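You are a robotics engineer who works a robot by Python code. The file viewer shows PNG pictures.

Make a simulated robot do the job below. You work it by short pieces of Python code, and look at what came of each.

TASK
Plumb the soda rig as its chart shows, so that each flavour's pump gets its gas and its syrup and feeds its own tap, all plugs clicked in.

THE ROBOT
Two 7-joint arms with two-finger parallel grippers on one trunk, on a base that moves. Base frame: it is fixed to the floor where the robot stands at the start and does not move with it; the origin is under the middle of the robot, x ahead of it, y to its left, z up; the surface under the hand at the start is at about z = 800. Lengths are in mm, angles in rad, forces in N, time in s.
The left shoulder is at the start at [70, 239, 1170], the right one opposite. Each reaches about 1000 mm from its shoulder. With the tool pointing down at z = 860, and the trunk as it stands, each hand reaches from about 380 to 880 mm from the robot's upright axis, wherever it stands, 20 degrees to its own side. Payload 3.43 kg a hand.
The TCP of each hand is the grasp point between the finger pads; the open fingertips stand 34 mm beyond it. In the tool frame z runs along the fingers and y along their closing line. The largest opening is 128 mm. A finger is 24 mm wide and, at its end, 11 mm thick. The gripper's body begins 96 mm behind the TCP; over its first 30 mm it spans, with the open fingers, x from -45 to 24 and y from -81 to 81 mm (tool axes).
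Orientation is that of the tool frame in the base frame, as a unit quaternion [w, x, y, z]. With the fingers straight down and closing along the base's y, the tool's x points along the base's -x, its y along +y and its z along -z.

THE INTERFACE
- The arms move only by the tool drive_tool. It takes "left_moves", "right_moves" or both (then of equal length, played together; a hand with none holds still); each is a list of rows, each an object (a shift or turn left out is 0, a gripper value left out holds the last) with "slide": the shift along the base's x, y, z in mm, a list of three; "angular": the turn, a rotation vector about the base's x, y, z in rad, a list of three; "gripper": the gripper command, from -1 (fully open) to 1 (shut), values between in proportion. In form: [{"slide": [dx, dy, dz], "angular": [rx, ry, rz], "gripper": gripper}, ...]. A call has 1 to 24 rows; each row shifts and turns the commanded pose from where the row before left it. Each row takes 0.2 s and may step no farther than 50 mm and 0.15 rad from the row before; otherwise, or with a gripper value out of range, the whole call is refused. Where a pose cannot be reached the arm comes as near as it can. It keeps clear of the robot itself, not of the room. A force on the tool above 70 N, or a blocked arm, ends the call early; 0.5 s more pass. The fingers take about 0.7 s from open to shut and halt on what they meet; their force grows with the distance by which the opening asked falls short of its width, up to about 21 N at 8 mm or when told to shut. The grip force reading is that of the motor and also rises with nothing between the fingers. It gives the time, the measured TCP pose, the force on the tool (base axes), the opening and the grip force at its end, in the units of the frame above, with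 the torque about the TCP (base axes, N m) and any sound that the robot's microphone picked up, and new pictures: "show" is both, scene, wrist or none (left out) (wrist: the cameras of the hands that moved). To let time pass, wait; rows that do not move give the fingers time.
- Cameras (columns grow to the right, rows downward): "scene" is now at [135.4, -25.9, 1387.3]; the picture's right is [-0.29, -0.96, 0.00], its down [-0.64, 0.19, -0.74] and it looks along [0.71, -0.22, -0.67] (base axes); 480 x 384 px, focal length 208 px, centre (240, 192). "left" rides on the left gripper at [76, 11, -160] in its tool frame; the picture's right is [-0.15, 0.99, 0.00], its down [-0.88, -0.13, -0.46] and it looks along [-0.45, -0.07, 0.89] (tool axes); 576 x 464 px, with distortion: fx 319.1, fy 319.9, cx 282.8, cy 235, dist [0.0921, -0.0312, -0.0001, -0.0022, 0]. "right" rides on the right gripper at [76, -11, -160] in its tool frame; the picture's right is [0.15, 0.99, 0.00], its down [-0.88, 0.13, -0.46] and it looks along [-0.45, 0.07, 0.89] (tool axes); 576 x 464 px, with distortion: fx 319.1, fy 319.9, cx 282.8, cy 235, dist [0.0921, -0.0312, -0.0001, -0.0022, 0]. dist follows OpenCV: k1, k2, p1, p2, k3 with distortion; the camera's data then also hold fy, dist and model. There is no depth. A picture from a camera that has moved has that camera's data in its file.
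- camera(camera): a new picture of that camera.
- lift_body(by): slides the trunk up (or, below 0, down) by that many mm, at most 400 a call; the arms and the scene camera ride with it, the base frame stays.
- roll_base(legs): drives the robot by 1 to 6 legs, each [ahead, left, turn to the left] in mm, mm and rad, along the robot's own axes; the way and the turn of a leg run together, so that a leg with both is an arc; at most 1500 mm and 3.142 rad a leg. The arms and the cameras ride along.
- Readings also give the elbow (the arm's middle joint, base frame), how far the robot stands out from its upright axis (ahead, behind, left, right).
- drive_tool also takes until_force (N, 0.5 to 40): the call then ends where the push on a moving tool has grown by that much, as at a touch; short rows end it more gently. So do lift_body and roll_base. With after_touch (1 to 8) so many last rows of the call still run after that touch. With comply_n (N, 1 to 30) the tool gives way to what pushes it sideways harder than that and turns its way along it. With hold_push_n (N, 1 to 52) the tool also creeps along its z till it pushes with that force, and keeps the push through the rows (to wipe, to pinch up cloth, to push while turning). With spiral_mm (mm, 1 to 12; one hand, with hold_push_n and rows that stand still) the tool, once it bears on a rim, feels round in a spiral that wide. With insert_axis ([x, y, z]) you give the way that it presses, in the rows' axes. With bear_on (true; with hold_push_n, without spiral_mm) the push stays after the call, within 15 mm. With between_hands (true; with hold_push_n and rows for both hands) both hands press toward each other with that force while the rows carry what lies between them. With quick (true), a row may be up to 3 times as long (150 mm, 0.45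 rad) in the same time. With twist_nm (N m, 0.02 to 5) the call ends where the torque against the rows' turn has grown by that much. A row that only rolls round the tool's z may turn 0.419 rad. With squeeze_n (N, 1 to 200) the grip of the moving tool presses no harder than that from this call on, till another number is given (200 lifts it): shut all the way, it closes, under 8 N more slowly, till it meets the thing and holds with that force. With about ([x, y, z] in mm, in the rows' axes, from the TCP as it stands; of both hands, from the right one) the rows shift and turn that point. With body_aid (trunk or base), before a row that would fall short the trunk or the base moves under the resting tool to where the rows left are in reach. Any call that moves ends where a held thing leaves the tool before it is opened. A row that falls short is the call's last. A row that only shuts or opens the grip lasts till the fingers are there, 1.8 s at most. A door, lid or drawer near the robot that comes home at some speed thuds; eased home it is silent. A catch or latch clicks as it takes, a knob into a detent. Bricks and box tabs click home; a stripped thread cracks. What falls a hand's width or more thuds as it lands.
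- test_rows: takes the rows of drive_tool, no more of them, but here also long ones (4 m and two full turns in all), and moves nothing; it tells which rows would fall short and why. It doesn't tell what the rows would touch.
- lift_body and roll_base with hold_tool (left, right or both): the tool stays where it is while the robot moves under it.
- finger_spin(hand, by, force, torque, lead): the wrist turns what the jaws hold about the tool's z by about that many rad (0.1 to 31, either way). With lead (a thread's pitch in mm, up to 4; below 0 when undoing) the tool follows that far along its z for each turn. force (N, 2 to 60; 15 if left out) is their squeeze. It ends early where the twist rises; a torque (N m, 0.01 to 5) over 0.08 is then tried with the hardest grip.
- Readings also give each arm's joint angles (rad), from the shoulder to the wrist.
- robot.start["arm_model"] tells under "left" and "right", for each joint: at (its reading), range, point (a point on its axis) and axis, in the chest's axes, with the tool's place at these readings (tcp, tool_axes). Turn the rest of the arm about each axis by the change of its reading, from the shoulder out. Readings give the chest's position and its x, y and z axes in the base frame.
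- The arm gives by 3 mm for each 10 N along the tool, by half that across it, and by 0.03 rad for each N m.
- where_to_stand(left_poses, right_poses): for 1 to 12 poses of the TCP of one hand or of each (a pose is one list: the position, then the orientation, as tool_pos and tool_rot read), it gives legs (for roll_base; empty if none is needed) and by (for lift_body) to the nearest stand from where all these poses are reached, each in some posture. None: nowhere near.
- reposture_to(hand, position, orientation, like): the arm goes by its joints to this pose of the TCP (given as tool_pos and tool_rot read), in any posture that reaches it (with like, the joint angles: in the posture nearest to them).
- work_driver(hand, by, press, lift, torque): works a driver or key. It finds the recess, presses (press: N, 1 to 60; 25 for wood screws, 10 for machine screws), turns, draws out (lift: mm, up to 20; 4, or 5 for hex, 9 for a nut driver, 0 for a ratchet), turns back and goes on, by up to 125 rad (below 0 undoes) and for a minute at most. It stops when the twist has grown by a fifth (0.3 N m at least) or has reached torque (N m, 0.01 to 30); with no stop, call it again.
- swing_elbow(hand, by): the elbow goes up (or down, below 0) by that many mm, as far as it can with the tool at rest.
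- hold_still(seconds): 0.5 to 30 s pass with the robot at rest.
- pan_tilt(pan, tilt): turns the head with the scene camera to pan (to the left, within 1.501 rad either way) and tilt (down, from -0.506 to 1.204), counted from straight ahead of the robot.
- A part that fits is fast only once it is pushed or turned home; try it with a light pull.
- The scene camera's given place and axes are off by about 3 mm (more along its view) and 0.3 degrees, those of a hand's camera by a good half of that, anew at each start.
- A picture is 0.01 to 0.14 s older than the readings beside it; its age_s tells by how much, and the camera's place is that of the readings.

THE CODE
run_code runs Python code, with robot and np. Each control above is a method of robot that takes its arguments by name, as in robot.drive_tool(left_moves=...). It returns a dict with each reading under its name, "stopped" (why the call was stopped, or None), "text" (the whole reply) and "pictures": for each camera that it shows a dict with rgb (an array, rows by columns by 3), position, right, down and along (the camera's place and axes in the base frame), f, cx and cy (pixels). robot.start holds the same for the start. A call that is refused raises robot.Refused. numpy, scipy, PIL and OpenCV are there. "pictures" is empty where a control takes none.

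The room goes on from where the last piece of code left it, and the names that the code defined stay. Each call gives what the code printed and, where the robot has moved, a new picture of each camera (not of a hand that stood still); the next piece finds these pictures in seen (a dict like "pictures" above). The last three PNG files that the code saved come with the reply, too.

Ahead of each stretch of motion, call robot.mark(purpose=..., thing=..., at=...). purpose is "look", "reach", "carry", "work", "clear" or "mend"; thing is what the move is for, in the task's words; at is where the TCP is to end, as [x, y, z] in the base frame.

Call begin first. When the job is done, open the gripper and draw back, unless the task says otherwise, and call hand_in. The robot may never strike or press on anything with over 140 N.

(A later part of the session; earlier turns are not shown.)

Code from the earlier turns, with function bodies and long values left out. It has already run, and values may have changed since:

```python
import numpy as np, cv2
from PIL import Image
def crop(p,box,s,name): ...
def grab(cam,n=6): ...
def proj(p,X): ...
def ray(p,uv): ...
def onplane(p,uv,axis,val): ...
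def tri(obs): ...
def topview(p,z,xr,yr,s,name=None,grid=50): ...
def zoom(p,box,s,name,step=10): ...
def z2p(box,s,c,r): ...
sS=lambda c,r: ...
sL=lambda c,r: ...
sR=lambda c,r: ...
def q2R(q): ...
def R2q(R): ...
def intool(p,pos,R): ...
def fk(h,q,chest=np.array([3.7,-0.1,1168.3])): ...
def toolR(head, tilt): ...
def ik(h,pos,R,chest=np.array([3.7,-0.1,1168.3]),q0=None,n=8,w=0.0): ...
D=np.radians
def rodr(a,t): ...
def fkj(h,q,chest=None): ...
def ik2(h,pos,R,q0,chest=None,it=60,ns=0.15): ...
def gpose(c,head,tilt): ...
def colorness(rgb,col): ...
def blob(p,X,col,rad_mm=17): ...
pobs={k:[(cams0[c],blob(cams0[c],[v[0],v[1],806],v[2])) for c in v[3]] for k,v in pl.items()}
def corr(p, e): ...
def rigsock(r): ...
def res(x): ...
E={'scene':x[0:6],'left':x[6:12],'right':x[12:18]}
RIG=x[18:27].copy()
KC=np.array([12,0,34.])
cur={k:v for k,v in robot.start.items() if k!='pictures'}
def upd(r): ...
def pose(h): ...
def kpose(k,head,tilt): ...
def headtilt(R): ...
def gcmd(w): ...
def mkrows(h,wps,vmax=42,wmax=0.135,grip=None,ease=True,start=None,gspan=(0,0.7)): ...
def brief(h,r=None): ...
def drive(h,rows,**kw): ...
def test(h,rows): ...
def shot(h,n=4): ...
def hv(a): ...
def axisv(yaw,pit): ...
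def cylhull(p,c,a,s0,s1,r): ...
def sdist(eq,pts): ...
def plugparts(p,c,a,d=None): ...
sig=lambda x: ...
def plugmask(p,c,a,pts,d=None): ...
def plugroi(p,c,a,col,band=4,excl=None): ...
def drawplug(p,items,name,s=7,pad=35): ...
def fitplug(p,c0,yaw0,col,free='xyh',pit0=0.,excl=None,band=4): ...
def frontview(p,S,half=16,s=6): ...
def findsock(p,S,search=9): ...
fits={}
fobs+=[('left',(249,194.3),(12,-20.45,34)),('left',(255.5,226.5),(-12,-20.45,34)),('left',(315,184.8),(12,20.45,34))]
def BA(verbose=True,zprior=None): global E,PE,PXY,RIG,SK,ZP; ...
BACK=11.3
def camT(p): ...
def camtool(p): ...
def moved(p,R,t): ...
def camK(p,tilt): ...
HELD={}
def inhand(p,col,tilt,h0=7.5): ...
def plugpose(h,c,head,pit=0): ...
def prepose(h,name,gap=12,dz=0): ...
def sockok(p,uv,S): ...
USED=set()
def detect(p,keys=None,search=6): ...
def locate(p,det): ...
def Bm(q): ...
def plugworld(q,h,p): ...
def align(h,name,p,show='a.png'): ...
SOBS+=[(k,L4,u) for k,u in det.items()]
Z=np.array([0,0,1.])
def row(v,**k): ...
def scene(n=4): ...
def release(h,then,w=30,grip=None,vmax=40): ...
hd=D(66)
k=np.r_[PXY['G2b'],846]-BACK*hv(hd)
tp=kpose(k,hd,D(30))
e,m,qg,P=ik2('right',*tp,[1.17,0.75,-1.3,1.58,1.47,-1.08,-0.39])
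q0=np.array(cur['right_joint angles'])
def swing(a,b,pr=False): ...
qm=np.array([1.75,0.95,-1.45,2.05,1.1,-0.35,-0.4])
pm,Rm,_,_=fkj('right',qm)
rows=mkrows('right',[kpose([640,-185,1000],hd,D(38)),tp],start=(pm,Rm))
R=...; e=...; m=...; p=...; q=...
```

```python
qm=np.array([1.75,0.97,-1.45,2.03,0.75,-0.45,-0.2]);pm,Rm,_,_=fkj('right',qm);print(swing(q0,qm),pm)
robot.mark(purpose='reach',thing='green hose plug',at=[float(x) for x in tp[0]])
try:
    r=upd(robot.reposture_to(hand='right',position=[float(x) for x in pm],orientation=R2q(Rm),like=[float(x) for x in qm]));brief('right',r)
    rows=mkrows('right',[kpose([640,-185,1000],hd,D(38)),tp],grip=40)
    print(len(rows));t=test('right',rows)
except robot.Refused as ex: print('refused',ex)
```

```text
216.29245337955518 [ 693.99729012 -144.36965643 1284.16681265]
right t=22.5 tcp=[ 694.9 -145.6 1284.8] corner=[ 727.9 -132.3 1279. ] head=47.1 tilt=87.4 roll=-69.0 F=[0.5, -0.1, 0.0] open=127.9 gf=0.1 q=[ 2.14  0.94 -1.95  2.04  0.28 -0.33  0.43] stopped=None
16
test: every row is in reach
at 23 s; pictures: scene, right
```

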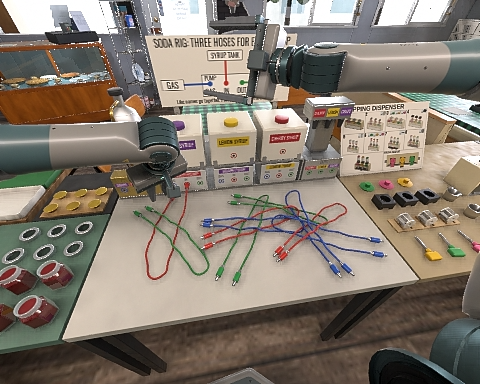

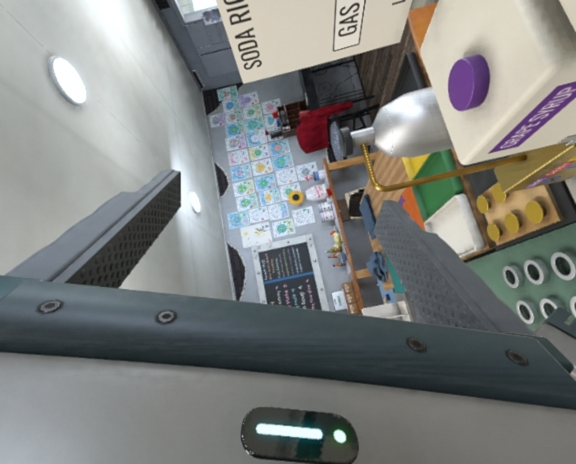

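```python
def clearance(h,rows,start=None):
    p,R=start if start is not None else pose(h);p=p.copy();n=hv(RIG[2]);o=np.r_[RIG[:2],0];mn=1e9;mz=1e9
    sy=1 if h=='left' else -1
    body=np.array([[x,y,z] for x in(-45,24) for y in(-81,81) for z in(-96,-126)]+[[76+a,11*sy+b,-160+c] for a in(-25,25) for b in(-25,25) for c in(-25,5)]+[[a,b,-236] for a in(-55,55) for b in(-55,55)])
    for r_ in rows:
        p=p+np.array(r_.get('slide',[0,0,0]));R=cv2.Rodrigues(np.array(r_.get('angular',[0,0,0]),float))[0]@R
        W=p+body@R.T;lo=W[:,2]<1200
        if lo.any(): mn=min(mn,(-(W[lo]-o)@n).min())
        mz=min(mz,W[:,2].min()-800)
    print(f'  body clear of rig face {mn:.0f}, of table {mz:.0f}');return mn
assert clearance('right',rows)>10
drive('right',rows)
R1=shot('right');det=detect(R1);print(det.keys())
q=locate(R1,det)
for k in('G2b','G2a'):
    v,e=fitplug(q,[*PXY[k],807.6],D(66),'g');fits[k]=v;print(k,v[:3].round(1),np.degrees(v[3]).round(1),e)
drawplug(q,[(fits[k][:3],axisv(fits[k][3],0)) for k in('G2b','G2a')],'a.png',s=5,pad=90)
```

```text
body clear of rig face 22, of table 153
right t=26.9 tcp=[ 685.2 -184.   879.5] corner=[ 688.  -177.9  844.1] head=66.1 tilt=30.1 roll=-0.1 F=[0.0, -0.2, -0.5] open=39.9 gf=0.1 q=[ 1.81  0.71 -2.17  1.66  1.98 -0.63 -0.47] stopped=None
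   extra {"right joints allow a turn about the tool's z of": [3.84, -2.618]}
dict_keys(['grape_gas', 'grape_in', 'grape_out'])
  sockets {'grape_gas': [0.1, -0.1], 'grape_in': [0.1, 0.0], 'grape_out': [-0.1, -0.0]} shift [-0.4 -0.8 -0.7]
G2b [ 694.2 -169.   807.6] 63.3 0.1162996362632213
G2a [ 728.1 -192.2  807.6] 58.8 0.10291223685054134
at 27 s; pictures: scene, right, a.png
```

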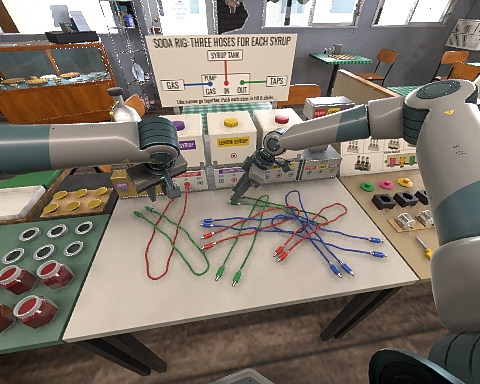

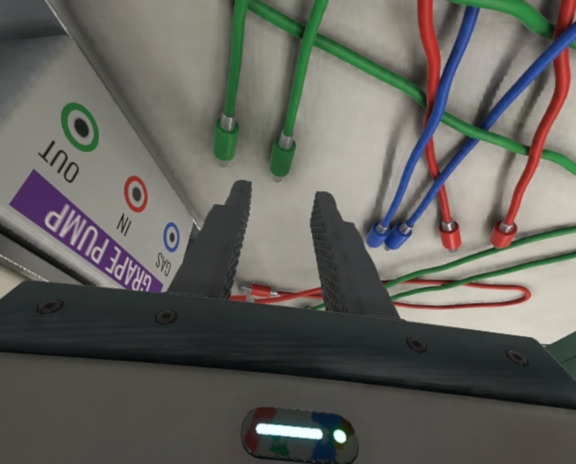

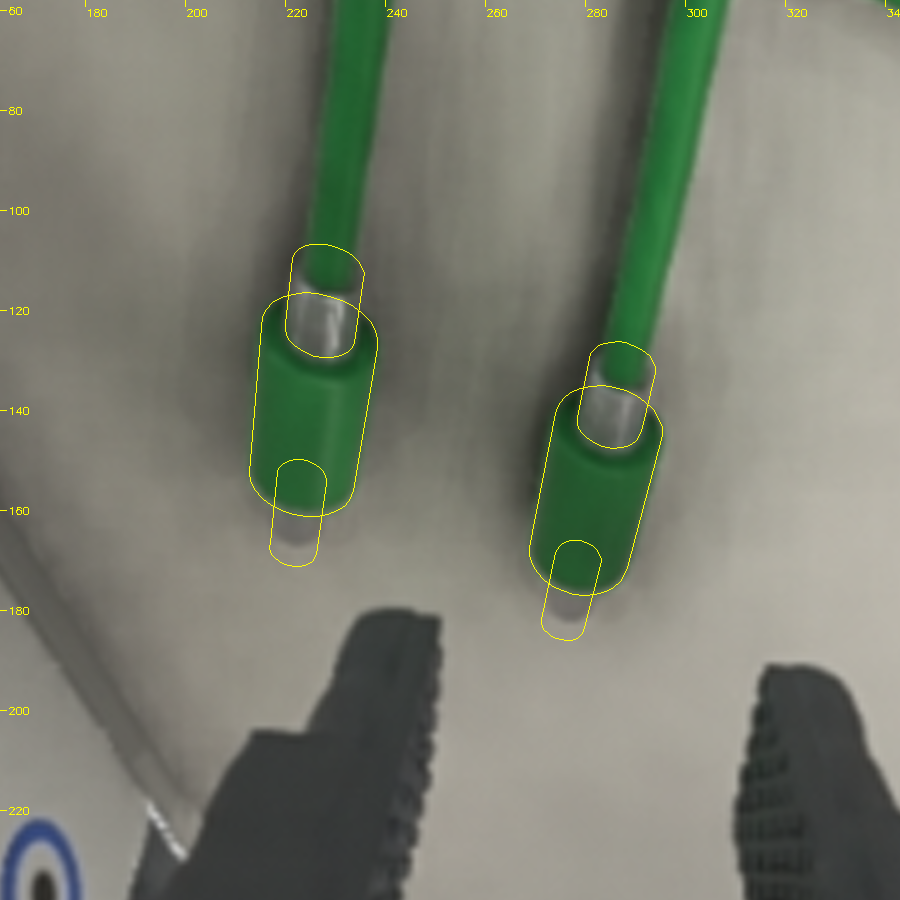

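```python
SOBS+=[(k,R1,u) for k,u in det.items()]
for k in('G2b','G2a'): pobs[k].append((R1,proj(q,fits[k][:3])))
fobs+=[('right',(251,181.3),(12,-20,34)),('right',(315.5,191.3),(12,20,34))]
BA(zprior=(808,0.7))
ct=camT(R1)
for uv in((545,338),(575,362),(22,281),(0,292)): print(uv,onplane(ct,uv,2,-96).round(1),onplane(ct,uv,0,24).round(1))
Sc=scene();zoom(Sc,(215,115,305,215),10,'a.png')
im=zoom(Sc,(215,115,305,215),10,None);p,R=pose('right')
for x in(-45,24):
  for y in(-81,81):
    for z in(-96,-126):
        u=(proj(Sc,p+R@[x,y,z])-[215,115])*10;cv2.circle(im,(int(u[0]),int(u[1])),4,(255,255,0),-1)
Image.fromarray(im).save('a.png')
```

```text
rms 0.4598168212503133
[[-0.2668  0.9764  2.8914 -0.0041 -0.0013 -0.0047]
 [-0.5384 -1.7876  0.3392 -0.0008 -0.0004  0.0009]
 [ 0.6388  0.3337 -0.813  -0.0012 -0.0003  0.002 ]]
[ 783.09 -193.73   -0.14  848.96  964.06   51.95  189.99  375.68   52.03  807.79] -7.846054281429631
[0.51 0.48 0.   0.45 0.63 0.14 0.26 0.48 0.24 0.46]
[[-0.0107  0.0391  0.1157 -0.0003 -0.0001 -0.0003]
 [-0.2376  0.011   0.163  -0.0002 -0.0002  0.0001]
 [ 0.2364  0.0171 -0.2893 -0.0001 -0.0001  0.    ]
 [ 0.1291  0.1751 -0.1063 -0.0004 -0.      0.0004]
 [ 0.0159 -0.063  -0.1752  0.0001  0.0003 -0.    ]
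 [-0.1055 -0.1869 -0.1707  0.0002 -0.0001  0.    ]]
(545, 338) [ 23.2  66.4 -96. ] [ 24.   65.2 -97. ]
(575, 362) [ 16.5  78.1 -96. ] [  24.    66.9 -104.2]
(22, 281) [ 22.5 -64.1 -96. ] [ 24.  -62.7 -97.8]
(0, 292) [ 18.6 -69.6 -96. ] [  24.   -64.1 -102. ]
at 27 s; pictures: a.png
```

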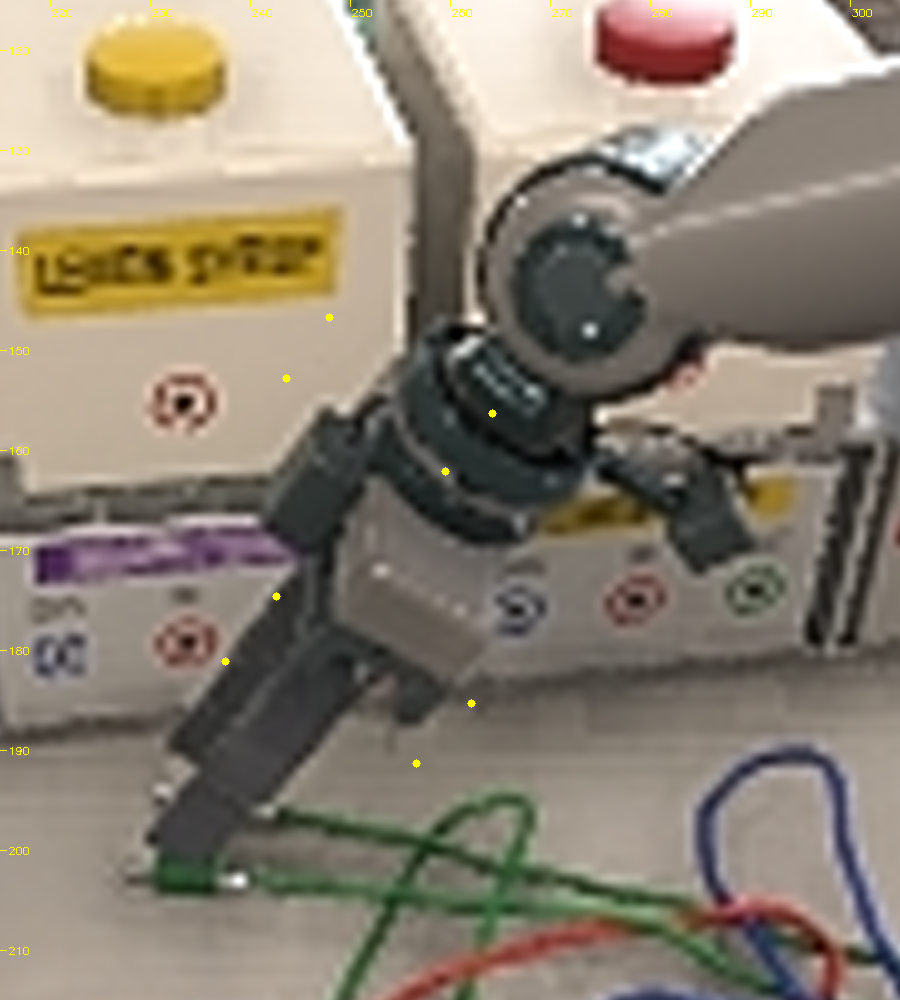

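```python
def handpose(q,p):
    ct=camT(p);R=Bm(q)@Bm(ct).T;return q['position']-R@ct['position'],R
def backof(tilt): return 24*np.cos(tilt)+3.0-13
ZT=800.6
def descend(h,v,tilt,start,w=30,col='g',thing='hose plug',side=0.,close=True,over=22):
    hd=v[3];k=v[:3]-backof(tilt)*hv(hd)+side*hv(hd+np.pi/2);k[2]=ZT+3.5
    tp=kpose(k,hd,tilt)
    robot.mark(purpose='reach',thing=thing,at=[float(x) for x in tp[0]-[0,0,3.5]])
    rows=mkrows(h,[(tp[0]+Z*over,tp[1]),tp],vmax=17,wmax=0.1,grip=w,start=start,gspan=(0,0.5))
    clearance(h,rows)
    r=drive(h,rows)
    if r['stopped']: return False
    r=drive(h,[row(-Z*1.8)]*4+[row(Z*0.7)],until_force=2.5,after_touch=1)
    p,R=pose(h);zc=(p+R@KC)[2]
    if not(r['stopped'] and abs(zc-800.8)<2.2): print('NO TABLE TOUCH',zc);return False
    if close: return shut(h,col,tilt)
    return True
def shut(h,col,tilt):
    r=drive(h,[{'gripper':1}])
    p=shot(h);v,e=fitplug(camK(p,tilt),[backof(tilt),0,7.5],0,col);print('in hand (from corner):',v[:3].round(2),'yaw',np.degrees(v[3]).round(1),'fit',round(e,3))
    HELD[h]=dict(v=v,tilt=tilt,col=col,pic=p);drawplug(camK(p,tilt),[(v[:3],axisv(v[3],0))],'a.png',s=6,pad=60)
    return 13<cur[h+'_opening']<15.6
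q=locate(R1,det)
v,e=fitplug(q,[*fits['G2a'][:2],807.9],fits['G2a'][3],'g');print(v,e)
ok=descend('right',v,D(45),handpose(q,R1),col='g',thing='green hose plug');print(ok)
```

```text
sockets {'grape_gas': [0.0, -0.1], 'grape_in': [0.1, 0.0], 'grape_out': [-0.1, 0.0]} shift [-0.1 -0.2 -0.2]
[ 727.762647   -191.70327499  807.9           1.02740001    0.        ] 0.10337088934923025
  body clear of rig face 1, of table 74
right t=28.9 tcp=[ 719.1 -212.3  837.8] corner=[ 727.  -199.   805.2] head=58.7 tilt=44.8 roll=0.3 F=[-0.1, -0.2, -0.6] open=30.2 gf=0.0 q=[ 1.58  0.82 -2.03  1.57  2.1  -0.4  -0.68] stopped=None
   extra {"right joints allow a turn about the tool's z of": [4.189, -2.443]}
right t=30.4 tcp=[ 718.1 -211.3  832.7] corner=[ 726.  -198.   800.1] head=58.7 tilt=44.8 roll=0.3 F=[-0.1, 0.0, 1.7] open=30.1 gf=0.0 q=[ 1.56  0.82 -2.02  1.57  2.09 -0.4  -0.69] stopped=stopped in row 5 (right hand): the force on the tool changed by as much as was asked; the commanded pose now lies on the row's line, as far along as the tool got
   extra {"right joints allow a turn about the tool's z of": [4.189, -2.443], 'stopped in row 5 (right hand)': "the force on the tool changed by as much as was asked; the commanded pose now lies on the row's line, as far along as the tool got"}
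right t=31.2 tcp=[ 718.7 -212.3  832.4] corner=[ 726.5 -198.9  799.8] head=58.7 tilt=44.9 roll=0.4 F=[-0.7, -0.1, 2.3] open=14.8 gf=21.1 q=[ 1.56  0.82 -2.02  1.56  2.1  -0.4  -0.7 ] stopped=None
   extra {'left_mean force': [0.18, 0.11, 0.07], 'right_mean force': [-0.31, -0.22, 1.08], "right joints allow a turn about the tool's z of": [4.189, -2.443]}
in hand (from corner): [6.91 0.11 7.5 ] yaw -0.2 fit 0.138
True
at 31 s; pictures: scene, right, a.png
```

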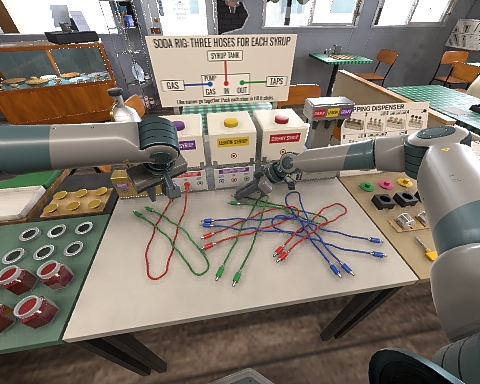

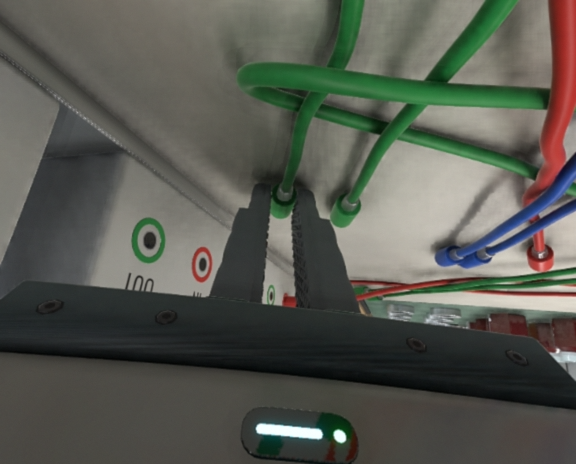

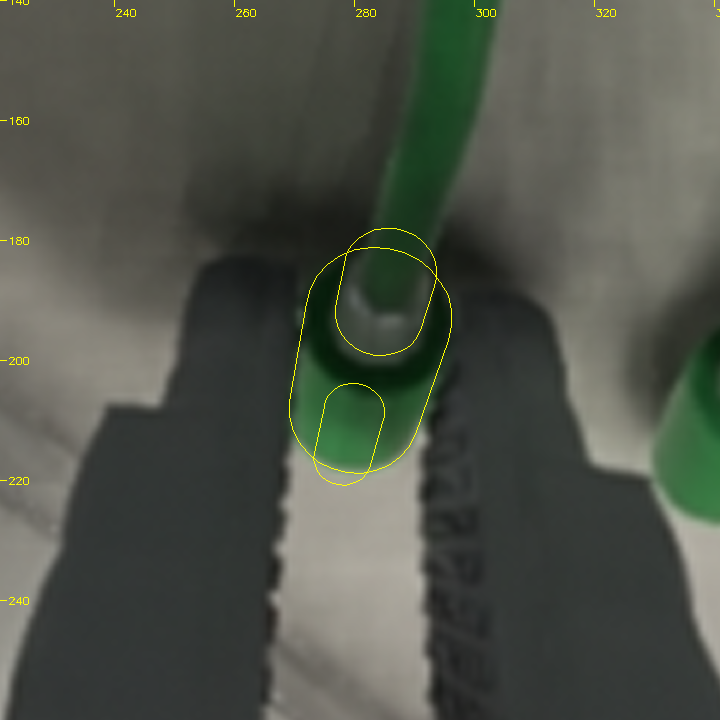

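```python
def heldpose(h):
    H=HELD[h];p,R=pose(h);Rk=R@toolR(0,H['tilt']).T;return p+R@KC+Rk@H['v'][:3],headtilt(R)[0]
def slipcheck(h,p):
    H=HELD[h];ck=camK(p,H['tilt']);v,e=fitplug(ck,H['v'][:3],0,H['col']);print('  in hand now',v[:3].round(1),'yaw',np.degrees(v[3]).round(1),'was',H['v'][:3].round(1),'fit',round(e,2));return v
def carry(h,name,via,thing,vmax=36,wmax=0.135,gap=13,lift=30,dotest=True):
    c,hd=heldpose(h);tp=prepose(h,name,gap)
    wps=[plugpose(h,c+Z*lift,hd)]+[plugpose(h,x[:3],D(x[3])) for x in via]+[tp]
    rows=mkrows(h,wps,vmax=vmax,wmax=wmax);print(len(rows),'rows');mn=clearance(h,rows)
    if dotest:
        t=test(h,rows);assert 'every row is in reach' in t['text']
    robot.mark(purpose='carry',thing=thing,at=[float(x) for x in tp[0]])
    r=drive(h,rows)
    p=shot(h);slipcheck(h,p);off,det,a=align(h,name,p)
    return p,off,det
pA,off,det=carry('right','grape_out',[(715,-222,858,20)],'green hose plug to grape pump OUT',vmax=22)
```

```text
12 rows
  body clear of rig face 1, of table 80
test: every row is in reach
right t=35.7 tcp=[ 711.9 -236.3  875.2] corner=[ 727.3 -238.5  842.7] head=-7.8 tilt=45.0 roll=-0.1 F=[-0.1, -1.0, -0.7] open=14.8 gf=21.0 q=[ 0.97  0.7  -1.09  1.95  0.44 -1.49  1.18] stopped=None
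   extra {"right joints allow a turn about the tool's z of": [2.967, -5.061]}
  in hand now [6.4 0.4 7.5] yaw -0.0 was [6.9 0.1 7.5] fit 0.22
  sockets {'cherry_out': [0.1, 0.0], 'grape_gas': [0.1, -0.0], 'lemon_gas': [-0.0, -0.0], 'lemon_in': [-0.0, 0.0]} shift [ 1.6  0.1 -2.3]
  grape_out: gap 15.9, need left -1.1, up -0.9; plug yaw 0.0 pitch 0.0
at 36 s; pictures: scene, right, a.png
```

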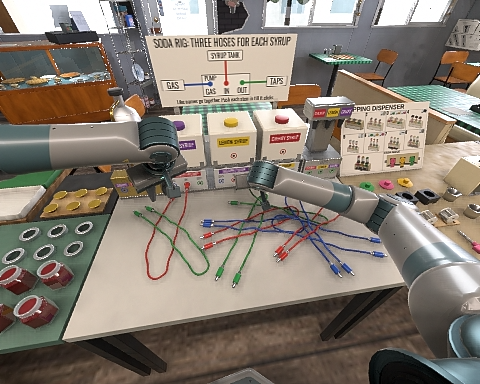

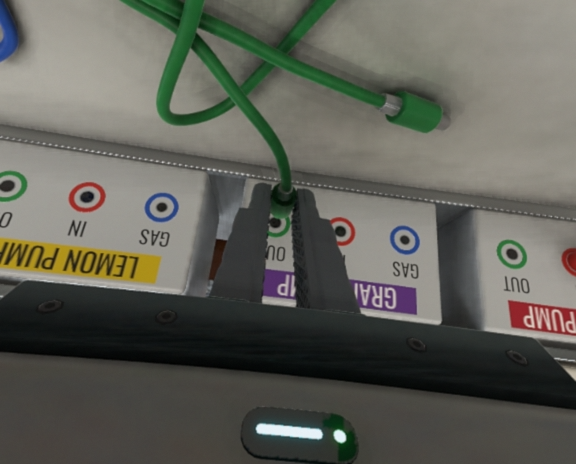

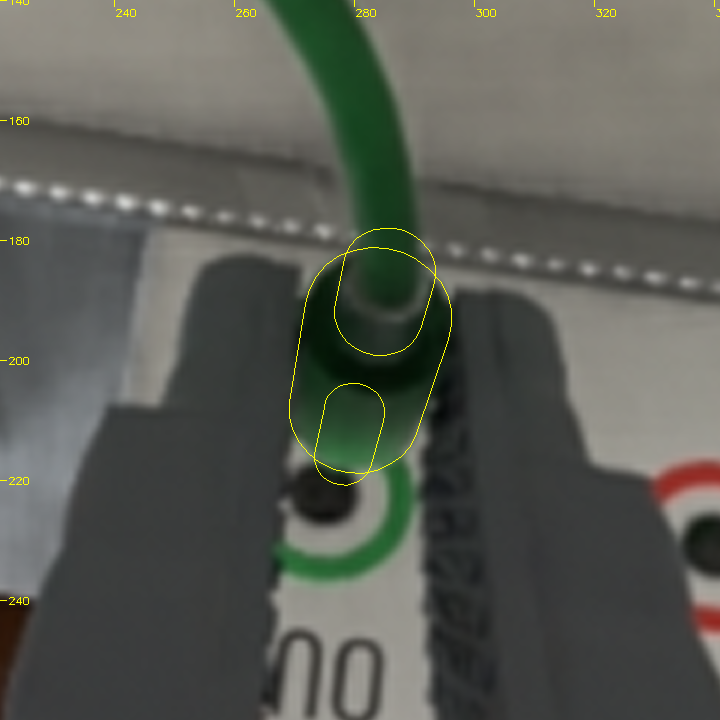

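```python
def insert(h,name,off,thing):
    n=hv(RIG[2]);V=hv(RIG[2]+np.pi/2);p0=pose(h)[0]
    robot.mark(purpose='work',thing=thing,at=[float(x) for x in p0+n*(off[0]+15.7)+V*off[1]+Z*off[2]])
    lat=V*off[1]+Z*off[2];d1=max(off[0]-4,0);rest=off[0]-d1+15.7+3.6;k=int(np.ceil(rest/3.6))
    k1=max(2,int(np.ceil(np.hypot(d1,np.linalg.norm(lat))/4.9)))
    rows=[row((n*d1+lat)/k1)]*k1+[row(n*rest/k)]*k
    r=drive(h,rows,until_force=15);heard=r.get('heard')
    p=shot(h);o,_,_=align(h,name,p);F=-np.array(cur[h+'_ft_force'])@n
    print('  heard',heard,'push',round(F,1))
    if not(heard and 'snap' in heard and o[0]<-14): print('NOT SEATED?');return False
    return pull(h,name,F,o,thing)
def pull(h,name,F,o,thing):
    n=hv(RIG[2]);d=0.3*max(F,0)+1.5
    robot.mark(purpose='work',thing='light pull: '+thing,at=[float(x) for x in pose(h)[0]])
    r=drive(h,[row(-n*d/2)]*2)
    p=shot(h);o2,_,_=align(h,name,p);F2=np.array(cur[h+'_ft_force'])@n
    print('  pull',round(F2,1),'N, moved out',round(o2[0]-o[0],1),'heard',r.get('heard'))
    ok=F2>1.5 and o2[0]-o[0]<1.2
    if ok: USED.add(name)
    return ok
SOBS+=[(k,pA,u) for k,u in det.items()];BA(False,zprior=(808,0.7));print(RIG.round(2),E['right'].round(4))
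off,det,a=align('right','grape_out',pA)
print(insert('right','grape_out',off,'green hose plug into grape pump OUT'),cur['right_elbow'])
```

```text
[ 783.48 -194.56   -0.14  848.91  964.05   52.08  190.22  376.16   52.04] [ 0.8894  0.3849 -2.2266 -0.0012 -0.0008  0.0024]
  sockets {'cherry_out': [0.0, 0.0], 'grape_gas': [0.1, -0.0], 'lemon_gas': [-0.0, -0.0], 'lemon_in': [-0.0, 0.0]} shift [ 0.8  0.1 -0.8]
  grape_out: gap 14.9, need left -1.2, up -0.6; plug yaw 0.0 pitch 0.0
right t=38.5 tcp=[ 740.  -242.   874.5] corner=[ 755.2 -244.2  841.9] head=-7.8 tilt=44.7 roll=-0.3 F=[-13.8, -0.4, 2.5] open=14.8 gf=21.1 q=[ 0.99  0.68 -1.08  1.85  0.46 -1.44  1.12] stopped=None
   extra {"right joints allow a turn about the tool's z of": [3.142, -5.061]}
  sockets {'cherry_out': [-0.0, 0.0], 'grape_gas': [-0.0, -0.0], 'grape_in': [-0.0, -0.0], 'lemon_gas': [0.0, -0.1], 'lemon_in': [0.1, 0.0]} shift [ 0.4 -0.4  1.2]
  grape_out: gap -12.7, need left -0.1, up -0.3; plug yaw 0.0 pitch -0.4
  heard None push 13.6
NOT SEATED?
False [372.4, -485.3, 987.5]
at 38 s; pictures: scene, right, a.png
```

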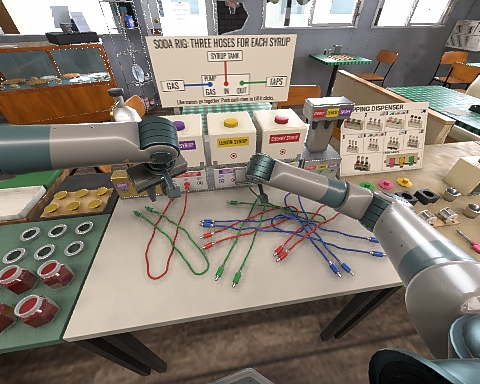

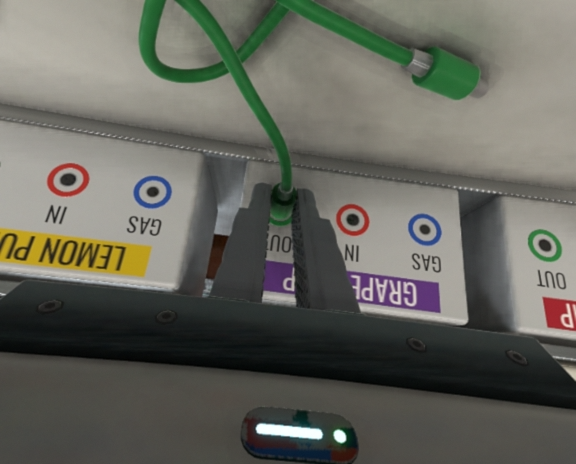

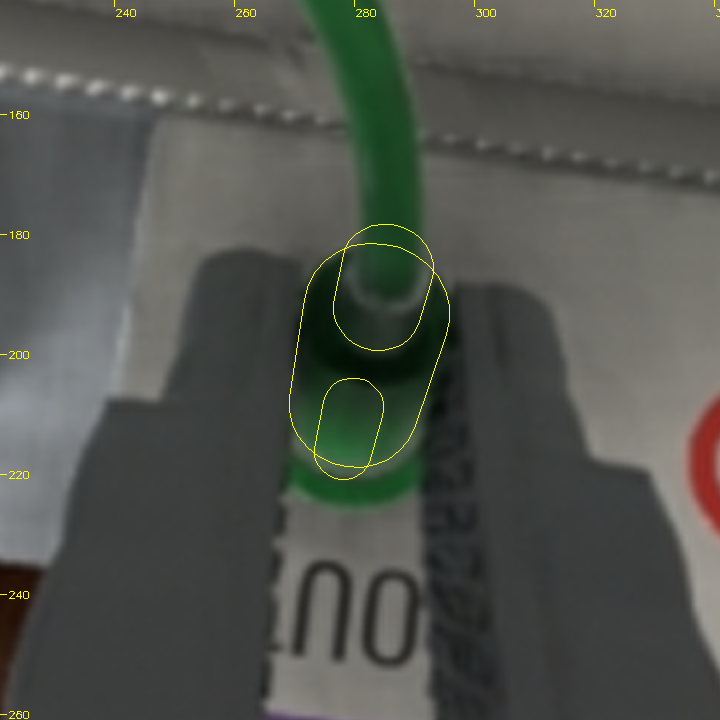

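```python
def pushon(h,name,thing,d=4,uf=10):
    n=hv(RIG[2]);robot.mark(purpose='work',thing=thing,at=[float(x) for x in pose(h)[0]+n*3])
    r=drive(h,[row(n*d/3)]*3,until_force=uf);heard=r.get('heard')
    p=shot(h);o,_,_=align(h,name,p);F=-np.array(cur[h+'_ft_force'])@n;print('  heard',heard,'push',round(F,1));slipcheck(h,p)
    return heard,F,o
heard,F,o=pushon('right','grape_out','green hose plug into grape pump OUT')
if heard and 'snap' in heard: print(pull('right','grape_out',F,o,'green hose plug'))
```

```text
right t=39.4 tcp=[ 743.  -242.3  874.3] corner=[ 758.1 -244.5  841.6] head=-7.8 tilt=44.4 roll=-0.2 F=[-14.9, -1.6, 2.8] open=14.8 gf=20.9 q=[ 0.99  0.67 -1.08  1.83  0.46 -1.44  1.12] stopped=None
   extra {"right joints allow a turn about the tool's z of": [3.142, -5.061], 'heard': 'snap'}
  sockets {'cherry_out': [0.0, -0.0], 'grape_gas': [0.0, -0.1], 'grape_in': [0.0, 0.1], 'lemon_gas': [-0.0, -0.0], 'lemon_in': [0.0, 0.1]} shift [ 0.6 -0.2 -0.1]
  grape_out: gap -17.0, need left -0.1, up 0.3; plug yaw 0.0 pitch -0.4
  heard snap push 14.5
  in hand now [8.8 0.6 7.5] yaw 0.9 was [6.9 0.1 7.5] fit 0.36
right t=40.2 tcp=[ 742.9 -242.2  874. ] corner=[ 758.2 -244.4  841.5] head=-7.9 tilt=44.9 roll=-0.2 F=[-3.3, -2.4, 0.5] open=14.8 gf=21.3 q=[ 0.99  0.67 -1.08  1.84  0.45 -1.44  1.12] stopped=None
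   extra {"right joints allow a turn about the tool's z of": [3.142, -5.061]}
  sockets {'cherry_out': [0.0, 0.0], 'grape_gas': [-0.0, -0.1], 'grape_in': [0.0, 0.0], 'lemon_gas': [-0.0, -0.0], 'lemon_in': [0.0, -0.0]} shift [ 0.4 -1.3 -0.3]
  grape_out: gap -17.0, need left -0.1, up 0.3; plug yaw -0.1 pitch -0.1
  pull -2.9 N, moved out -0.1 heard None
False
at 40 s; pictures: scene, right, a.png
```

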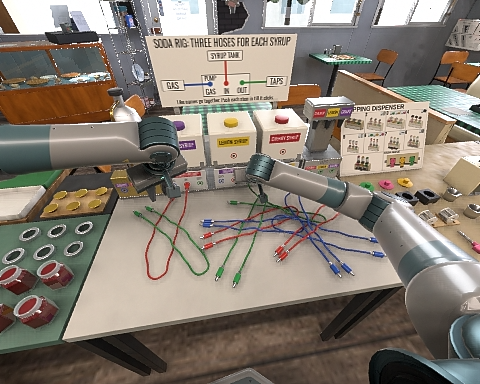

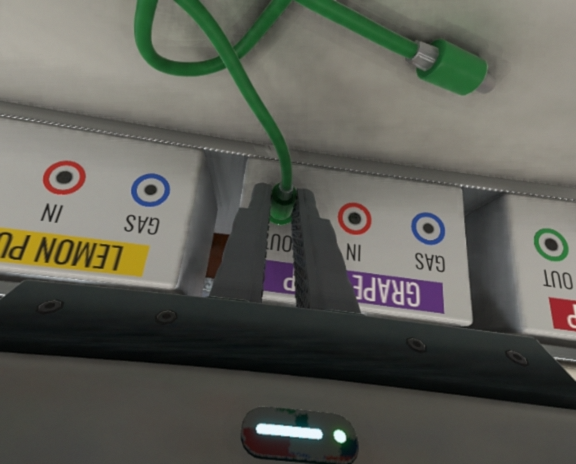

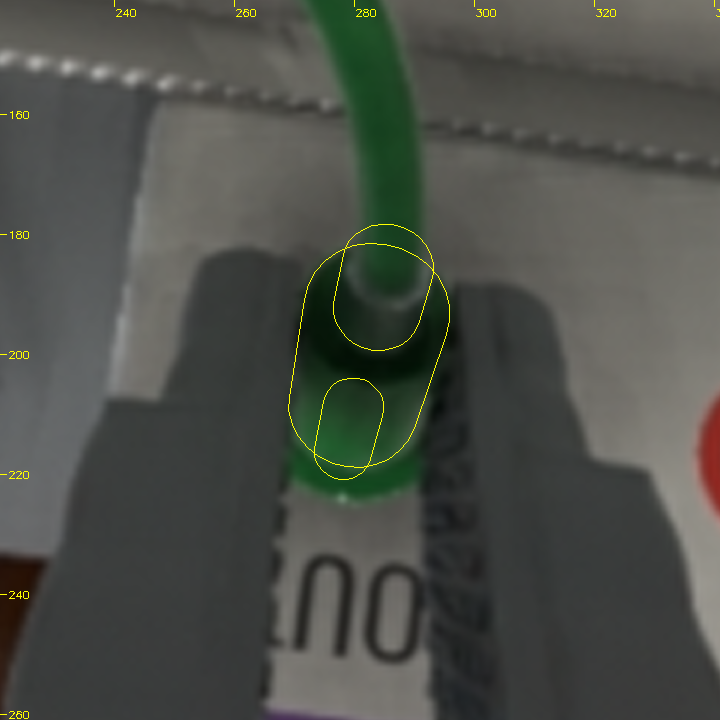

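```python
def pull(h,name,F,o,thing):
    n=hv(RIG[2]);robot.mark(purpose='work',thing='light pull: '+thing,at=[float(x) for x in pose(h)[0]])
    d=0.5*max(F,0)+2.2;k=max(2,int(np.ceil(d/2.5)))
    r=drive(h,[row(-n*d/k)]*k,until_force=float(max(F,0)+4))
    p=shot(h);o2,_,_=align(h,name,p);F2=np.array(cur[h+'_ft_force'])@n
    print('  pull',round(F2,1),'N, moved out',round(o2[0]-o[0],1),'heard',r.get('heard'))
    ok=F2>1.5 and o2[0]-o[0]<1.2
    if ok: USED.add(name)
    return ok
print(pull('right','grape_out',2.9,o,'green hose plug'))
pB=shot('right');q=locate(pB,detect(pB))
v,e=fitplug(q,[694,-169,807.9],D(63),'g',band=6);print(v,np.degrees(v[3]),e);fits['G2b']=v
drawplug(q,[(v[:3],axisv(v[3],0))],'a.png',s=4,pad=70)
```

```text
right t=40.9 tcp=[ 742.1 -242.7  874.3] corner=[ 757.6 -245.   841.9] head=-8.1 tilt=45.3 roll=-0.2 F=[5.0, -2.9, 0.6] open=14.8 gf=21.6 q=[ 1.    0.68 -1.09  1.85  0.44 -1.44  1.14] stopped=None
   extra {"right joints allow a turn about the tool's z of": [3.142, -5.061]}
  sockets {'cherry_out': [-0.0, -0.0], 'grape_gas': [-0.0, -0.1], 'grape_in': [0.0, 0.1], 'lemon_gas': [0.0, -0.0], 'lemon_in': [0.0, 0.0]} shift [ 0.8 -0.7  1.1]
  grape_out: gap -17.0, need left -0.1, up 0.2; plug yaw -0.2 pitch 0.3
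  pull 5.3 N, moved out -0.0 heard None
True
  sockets {'cherry_out': [-0.0, -0.0], 'grape_gas': [-0.0, -0.1], 'grape_in': [0.0, 0.1], 'lemon_gas': [0.0, -0.0], 'lemon_in': [0.0, 0.0]} shift [ 0.8 -0.7  1.1]
[ 696.73438917 -168.23834415  807.9           1.1478074     0.        ] 65.76451966602012 0.12672387668542365
at 41 s; pictures: scene, a.png
```

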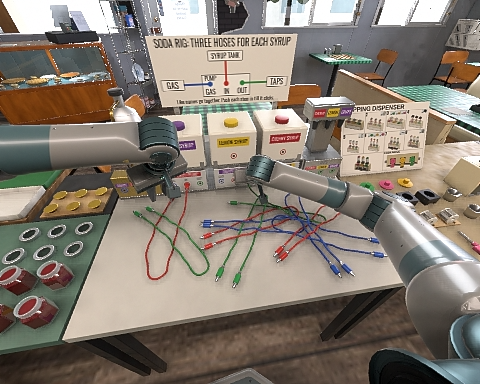

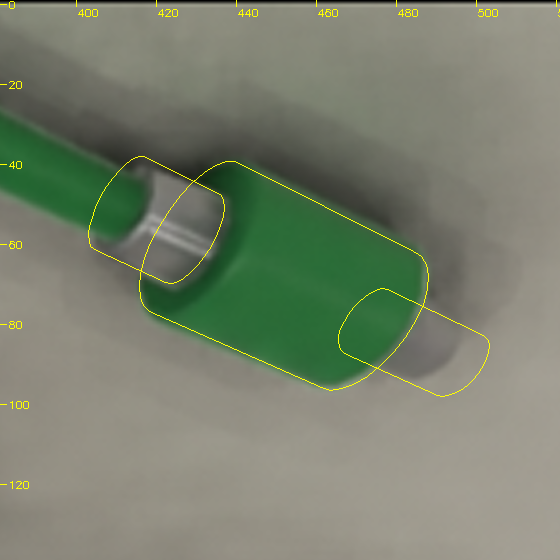

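```python
def pregrasp(v,tilt,hgt=38):
    k=v[:3]-backof(tilt)*hv(v[3]);k[2]=ZT+hgt;return kpose(k,v[3],tilt)
def goto_pick(h,v,tilt,via,thing,rel=True,w=32,hgt=38,vmax=40,dotest=True):
    tp=pregrasp(v,tilt,hgt);wps=[kpose(x[:3],D(x[3]),D(x[4]) if len(x)>4 else tilt) for x in via]+[tp]
    if rel:
        p,R=pose(h);robot.mark(purpose='clear',thing='plug in its socket',at=[float(x) for x in p-R[:,2]*22+Z*14])
        wps=[(p-R[:,2]*22+Z*14,R)]+wps
    rows=mkrows(h,wps,vmax=vmax,grip=None if rel and w==32 else w,gspan=(0.4,0.9));print(len(rows),'rows');clearance(h,rows)
    if dotest:
        t=test(h,rows);assert 'every row is in reach' in t['text']
    if rel:
        drive(h,[{'gripper':gcmd(32)}])
        rows=mkrows(h,wps,vmax=vmax,grip=w,gspan=(0.4,0.9))
    robot.mark(purpose='reach',thing=thing,at=[float(x) for x in tp[0]])
    return drive(h,rows)
def look_plug(h,v,col,band=5,pad=80):
    p=shot(h);det=detect(p);q=locate(p,det)
    v,e=fitplug(q,[v[0],v[1],807.9],v[3],col,band=band);v,e=fitplug(q,v[:3],v[3],col)
    print('  plug',v[:3].round(1),'heading',np.degrees(v[3]).round(1),'fit',round(e,3))
    drawplug(q,[(v[:3],axisv(v[3],0))],'b.png',s=4.5,pad=pad);return v,e,handpose(q,p),q
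goto_pick('right',fits['G2b'],D(35),[(712,-205,878,35,38)],'green hose plug',vmax=28)
v,e,hp,q=look_plug('right',fits['G2b'],'g')
```

```text
13 rows
  body clear of rig face 22, of table 122
test: every row is in reach
right t=42.2 tcp=[ 743.4 -242.5  874.2] corner=[ 759.  -244.8  841.7] head=-7.9 tilt=45.3 roll=-0.2 F=[-0.1, 0.1, 0.5] open=31.8 gf=0.0 q=[ 1.    0.68 -1.09  1.85  0.45 -1.43  1.14] stopped=None
   extra {'left_mean force': [-0.05, -0.16, -0.15], 'right_mean force': [-0.15, -0.14, -1.07], "right joints allow a turn about the tool's z of": [3.142, -5.061]}
right t=45.4 tcp=[ 685.5 -184.8  873.5] corner=[ 689.5 -176.1  838.7] head=65.7 tilt=34.8 roll=-0.2 F=[-0.3, 0.7, 0.7] open=31.8 gf=0.1 q=[ 1.11  0.78 -1.12  1.66  1.48 -1.13 -0.4 ] stopped=None
   extra {"right joints allow a turn about the tool's z of": [3.316, -2.443]}
  sockets {'grape_gas': [0.0, -0.1], 'grape_in': [-0.0, 0.1]} shift [-0.1 -0.2  0. ]
  plug [ 696.1 -168.8  807.9] heading 62.7 fit 0.125
at 45 s; pictures: scene, right, b.png
```

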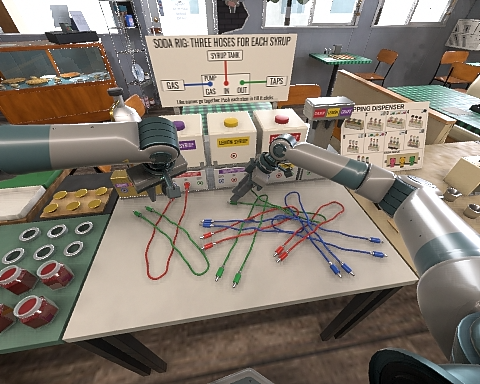

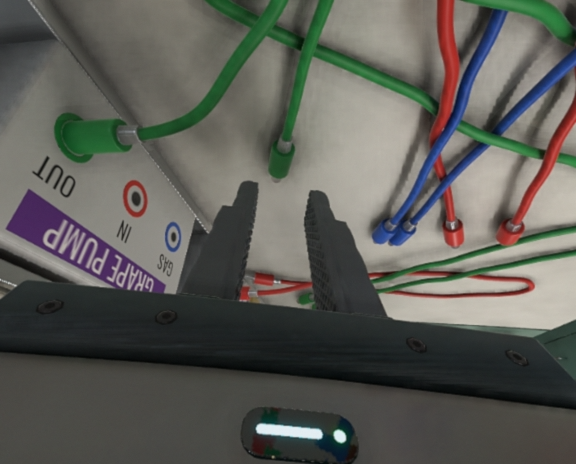

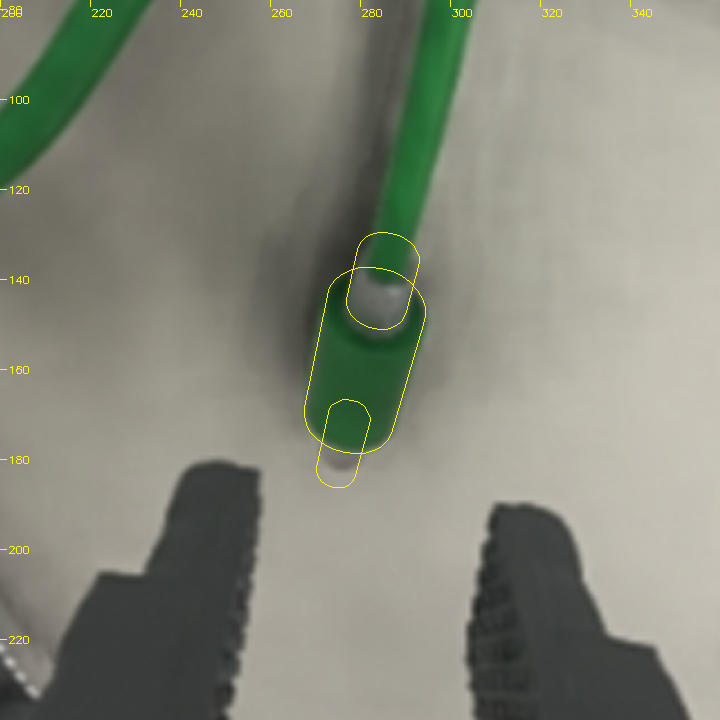

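```python
ok=descend('right',v,D(35),hp,col='g',thing='green hose plug');print(ok)
assert ok
c,hd=heldpose('right')
wps=[plugpose('right',c+Z*30,hd),plugpose('right',[670,-250,915],D(35)),plugpose('right',[650,-440,930],D(0))]
rows=mkrows('right',wps,vmax=34);clearance('right',rows);test('right',rows)
robot.mark(purpose='carry',thing='green hose plug to the grape tap',at=[float(x) for x in prepose('right','tap_grape')[0]])
drive('right',rows)
Sc=scene();topview(Sc,807.5,(280,870),(-700,330),1.4,'b.png')
```

```text
body clear of rig face 25, of table 104
right t=46.5 tcp=[ 687.8 -187.   839.1] corner=[ 692.1 -178.3  804.4] head=62.6 tilt=35.0 roll=0.2 F=[-0.3, 0.0, 0.3] open=30.9 gf=0.0 q=[ 1.06  0.78 -1.15  1.65  1.42 -1.06 -0.36] stopped=None
   extra {"right joints allow a turn about the tool's z of": [3.316, -2.618]}
right t=48.0 tcp=[ 689.3 -185.9  835. ] corner=[ 693.7 -177.4  800.2] head=62.6 tilt=34.9 roll=0.0 F=[0.4, 0.2, 0.4] open=30.9 gf=0.0 q=[ 1.06  0.78 -1.15  1.64  1.42 -1.06 -0.36] stopped=stopped in row 5 (right hand): the force on the tool changed by as much as was asked; the commanded pose now lies on the row's line, as far along as the tool got
   extra {"right joints allow a turn about the tool's z of": [3.491, -2.618], 'stopped in row 5 (right hand)': "the force on the tool changed by as much as was asked; the commanded pose now lies on the row's line, as far along as the tool got"}
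right t=48.6 tcp=[ 689.5 -185.8  835.4] corner=[ 693.9 -177.2  800.7] head=62.5 tilt=34.9 roll=0.2 F=[0.4, -1.3, 0.7] open=14.3 gf=20.7 q=[ 1.06  0.78 -1.15  1.64  1.42 -1.06 -0.36] stopped=None
   extra {'left_mean force': [-0.3, 0.06, 0.01], 'right_mean force': [-0.06, -0.23, 0.2], "right joints allow a turn about the tool's z of": [3.491, -2.618]}
in hand (from corner): [9.46 0.6  7.5 ] yaw 1.9 fit 0.176
True
  body clear of rig face 24, of table 115
test: every row is in reach
right t=51.5 tcp=[ 630.5 -441.2  958.6] corner=[ 640.1 -441.1  923.9] head=-0.1 tilt=34.9 roll=0.1 F=[0.8, 0.7, -1.2] open=14.5 gf=20.8 q=[ 1.07  1.25 -1.    2.03  1.06 -1.26  0.77] stopped=None
   extra {"right joints allow a turn about the tool's z of": [2.269, -3.84]}
at 52 s; pictures: scene, right, a.png, b.png
```

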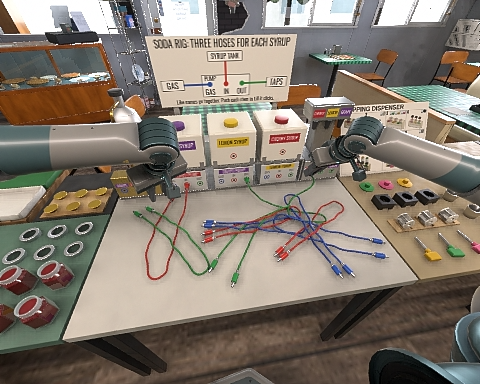

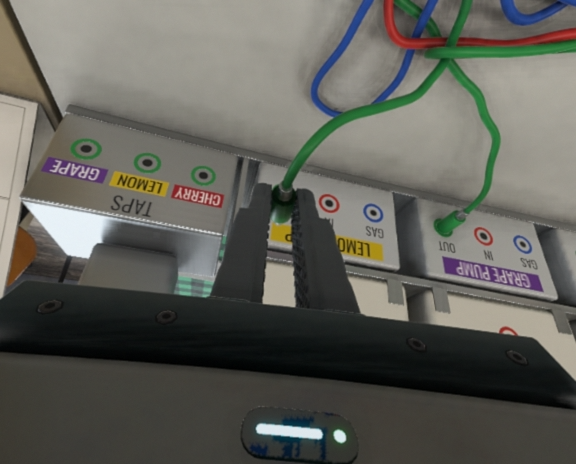

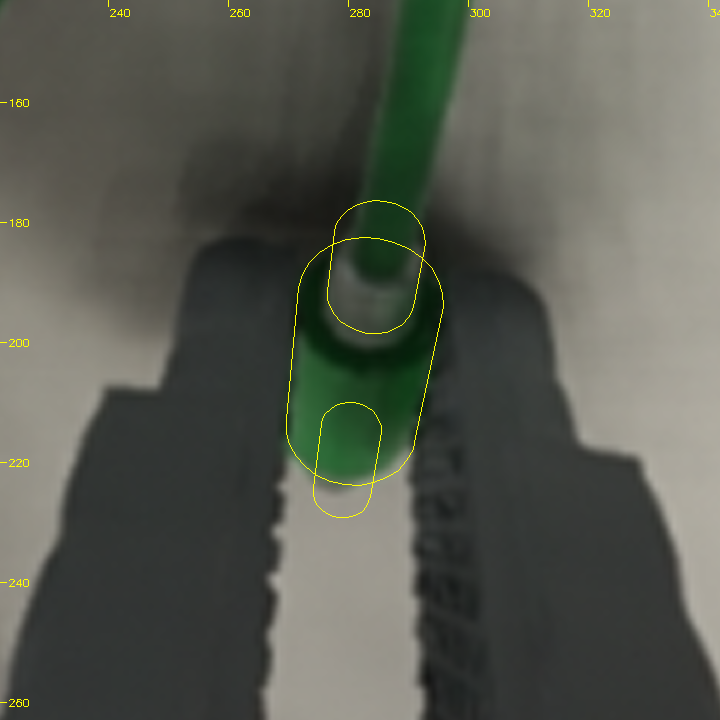

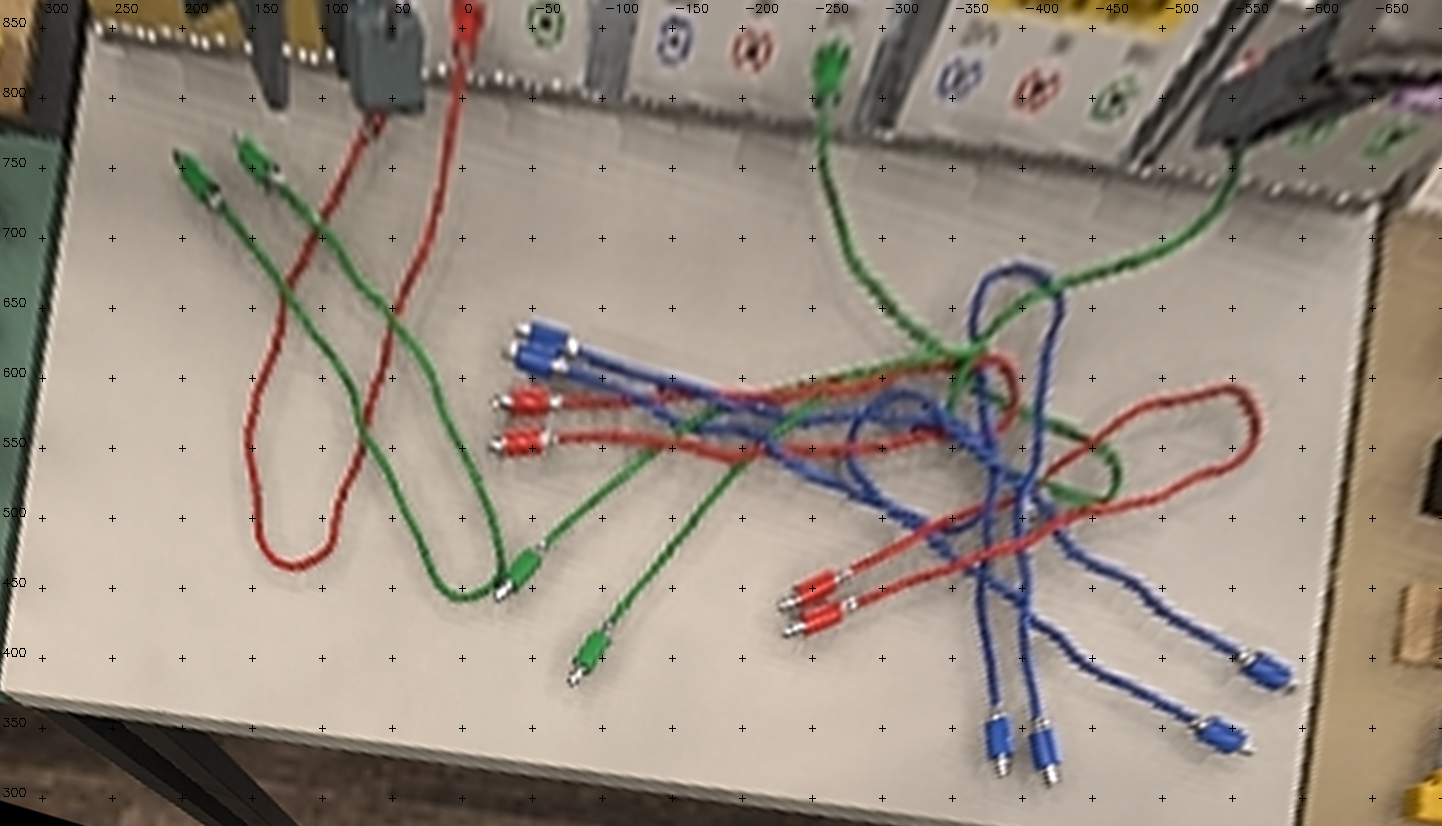

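```python
pC=shot('right');det=detect(pC);print(det.keys());SOBS+=[(k,pC,u) for k,u in det.items()];BA(False,zprior=(808,0.7));print(RIG.round(2),E['right'].round(4))
def refit(h):
    H=HELD[h];v,e=fitplug(camK(H['pic'],H['tilt']),H['v'][:3],0,H['col']);H['v']=v;print('in hand',v.round(2))
refit('right')
def carry(h,name,via,thing,vmax=36,wmax=0.135,gap=13,lift=30,dotest=True):
    c,hd=heldpose(h);tp=prepose(h,name,gap)
    wps=([plugpose(h,c+Z*lift,hd)] if lift else [])+[plugpose(h,x[:3],D(x[3])) for x in via]+[tp]
    rows=mkrows(h,wps,vmax=vmax,wmax=wmax);print(len(rows),'rows');mn=clearance(h,rows)
    if dotest:
        t=test(h,rows);assert 'every row is in reach' in t['text']
    robot.mark(purpose='carry',thing=thing,at=[float(x) for x in tp[0]])
    r=drive(h,rows)
    p=shot(h);slipcheck(h,p);off,det,a=align(h,name,p)
    return p,off,det
pA,off,det=carry('right','tap_grape',[(660,-560,880,-6)],'green hose plug to the grape tap',vmax=28,lift=0)
```

```text
dict_keys(['grape_gas', 'grape_in', 'lemon_gas', 'lemon_in', 'tap_cherry', 'tap_lemon', 'tap_grape'])
[ 783.52 -194.83   -0.14  848.95  964.12   52.12  190.37  376.57   52.12] [ 0.9728  0.3041 -2.3958 -0.001  -0.0009  0.0025]
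in hand [9.19 0.66 7.5  0.03 0.  ]
9 rows
  body clear of rig face 78, of table 141
test: every row is in reach
right t=53.9 tcp=[ 665.1 -611.6  875.6] corner=[ 674.7 -613.   840.9] head=-7.5 tilt=35.0 roll=-0.3 F=[0.0, 1.9, -0.8] open=14.5 gf=20.7 q=[ 0.96  1.3  -1.06  1.59  1.13 -0.94  0.49] stopped=None
   extra {"right joints allow a turn about the tool's z of": [2.618, -3.491]}
  in hand now [10.   0.9  7.5] yaw 1.0 was [9.2 0.7 7.5] fit 0.23
  sockets {'lemon_out': [-0.1, 0.0], 'tap_cherry': [0.2, -0.0]} shift [0.2 0.2 0.4]
  tap_grape: gap 13.2, need left 0.4, up 2.2; plug yaw 0.4 pitch 0.1
at 54 s; pictures: scene, right, a.png
```

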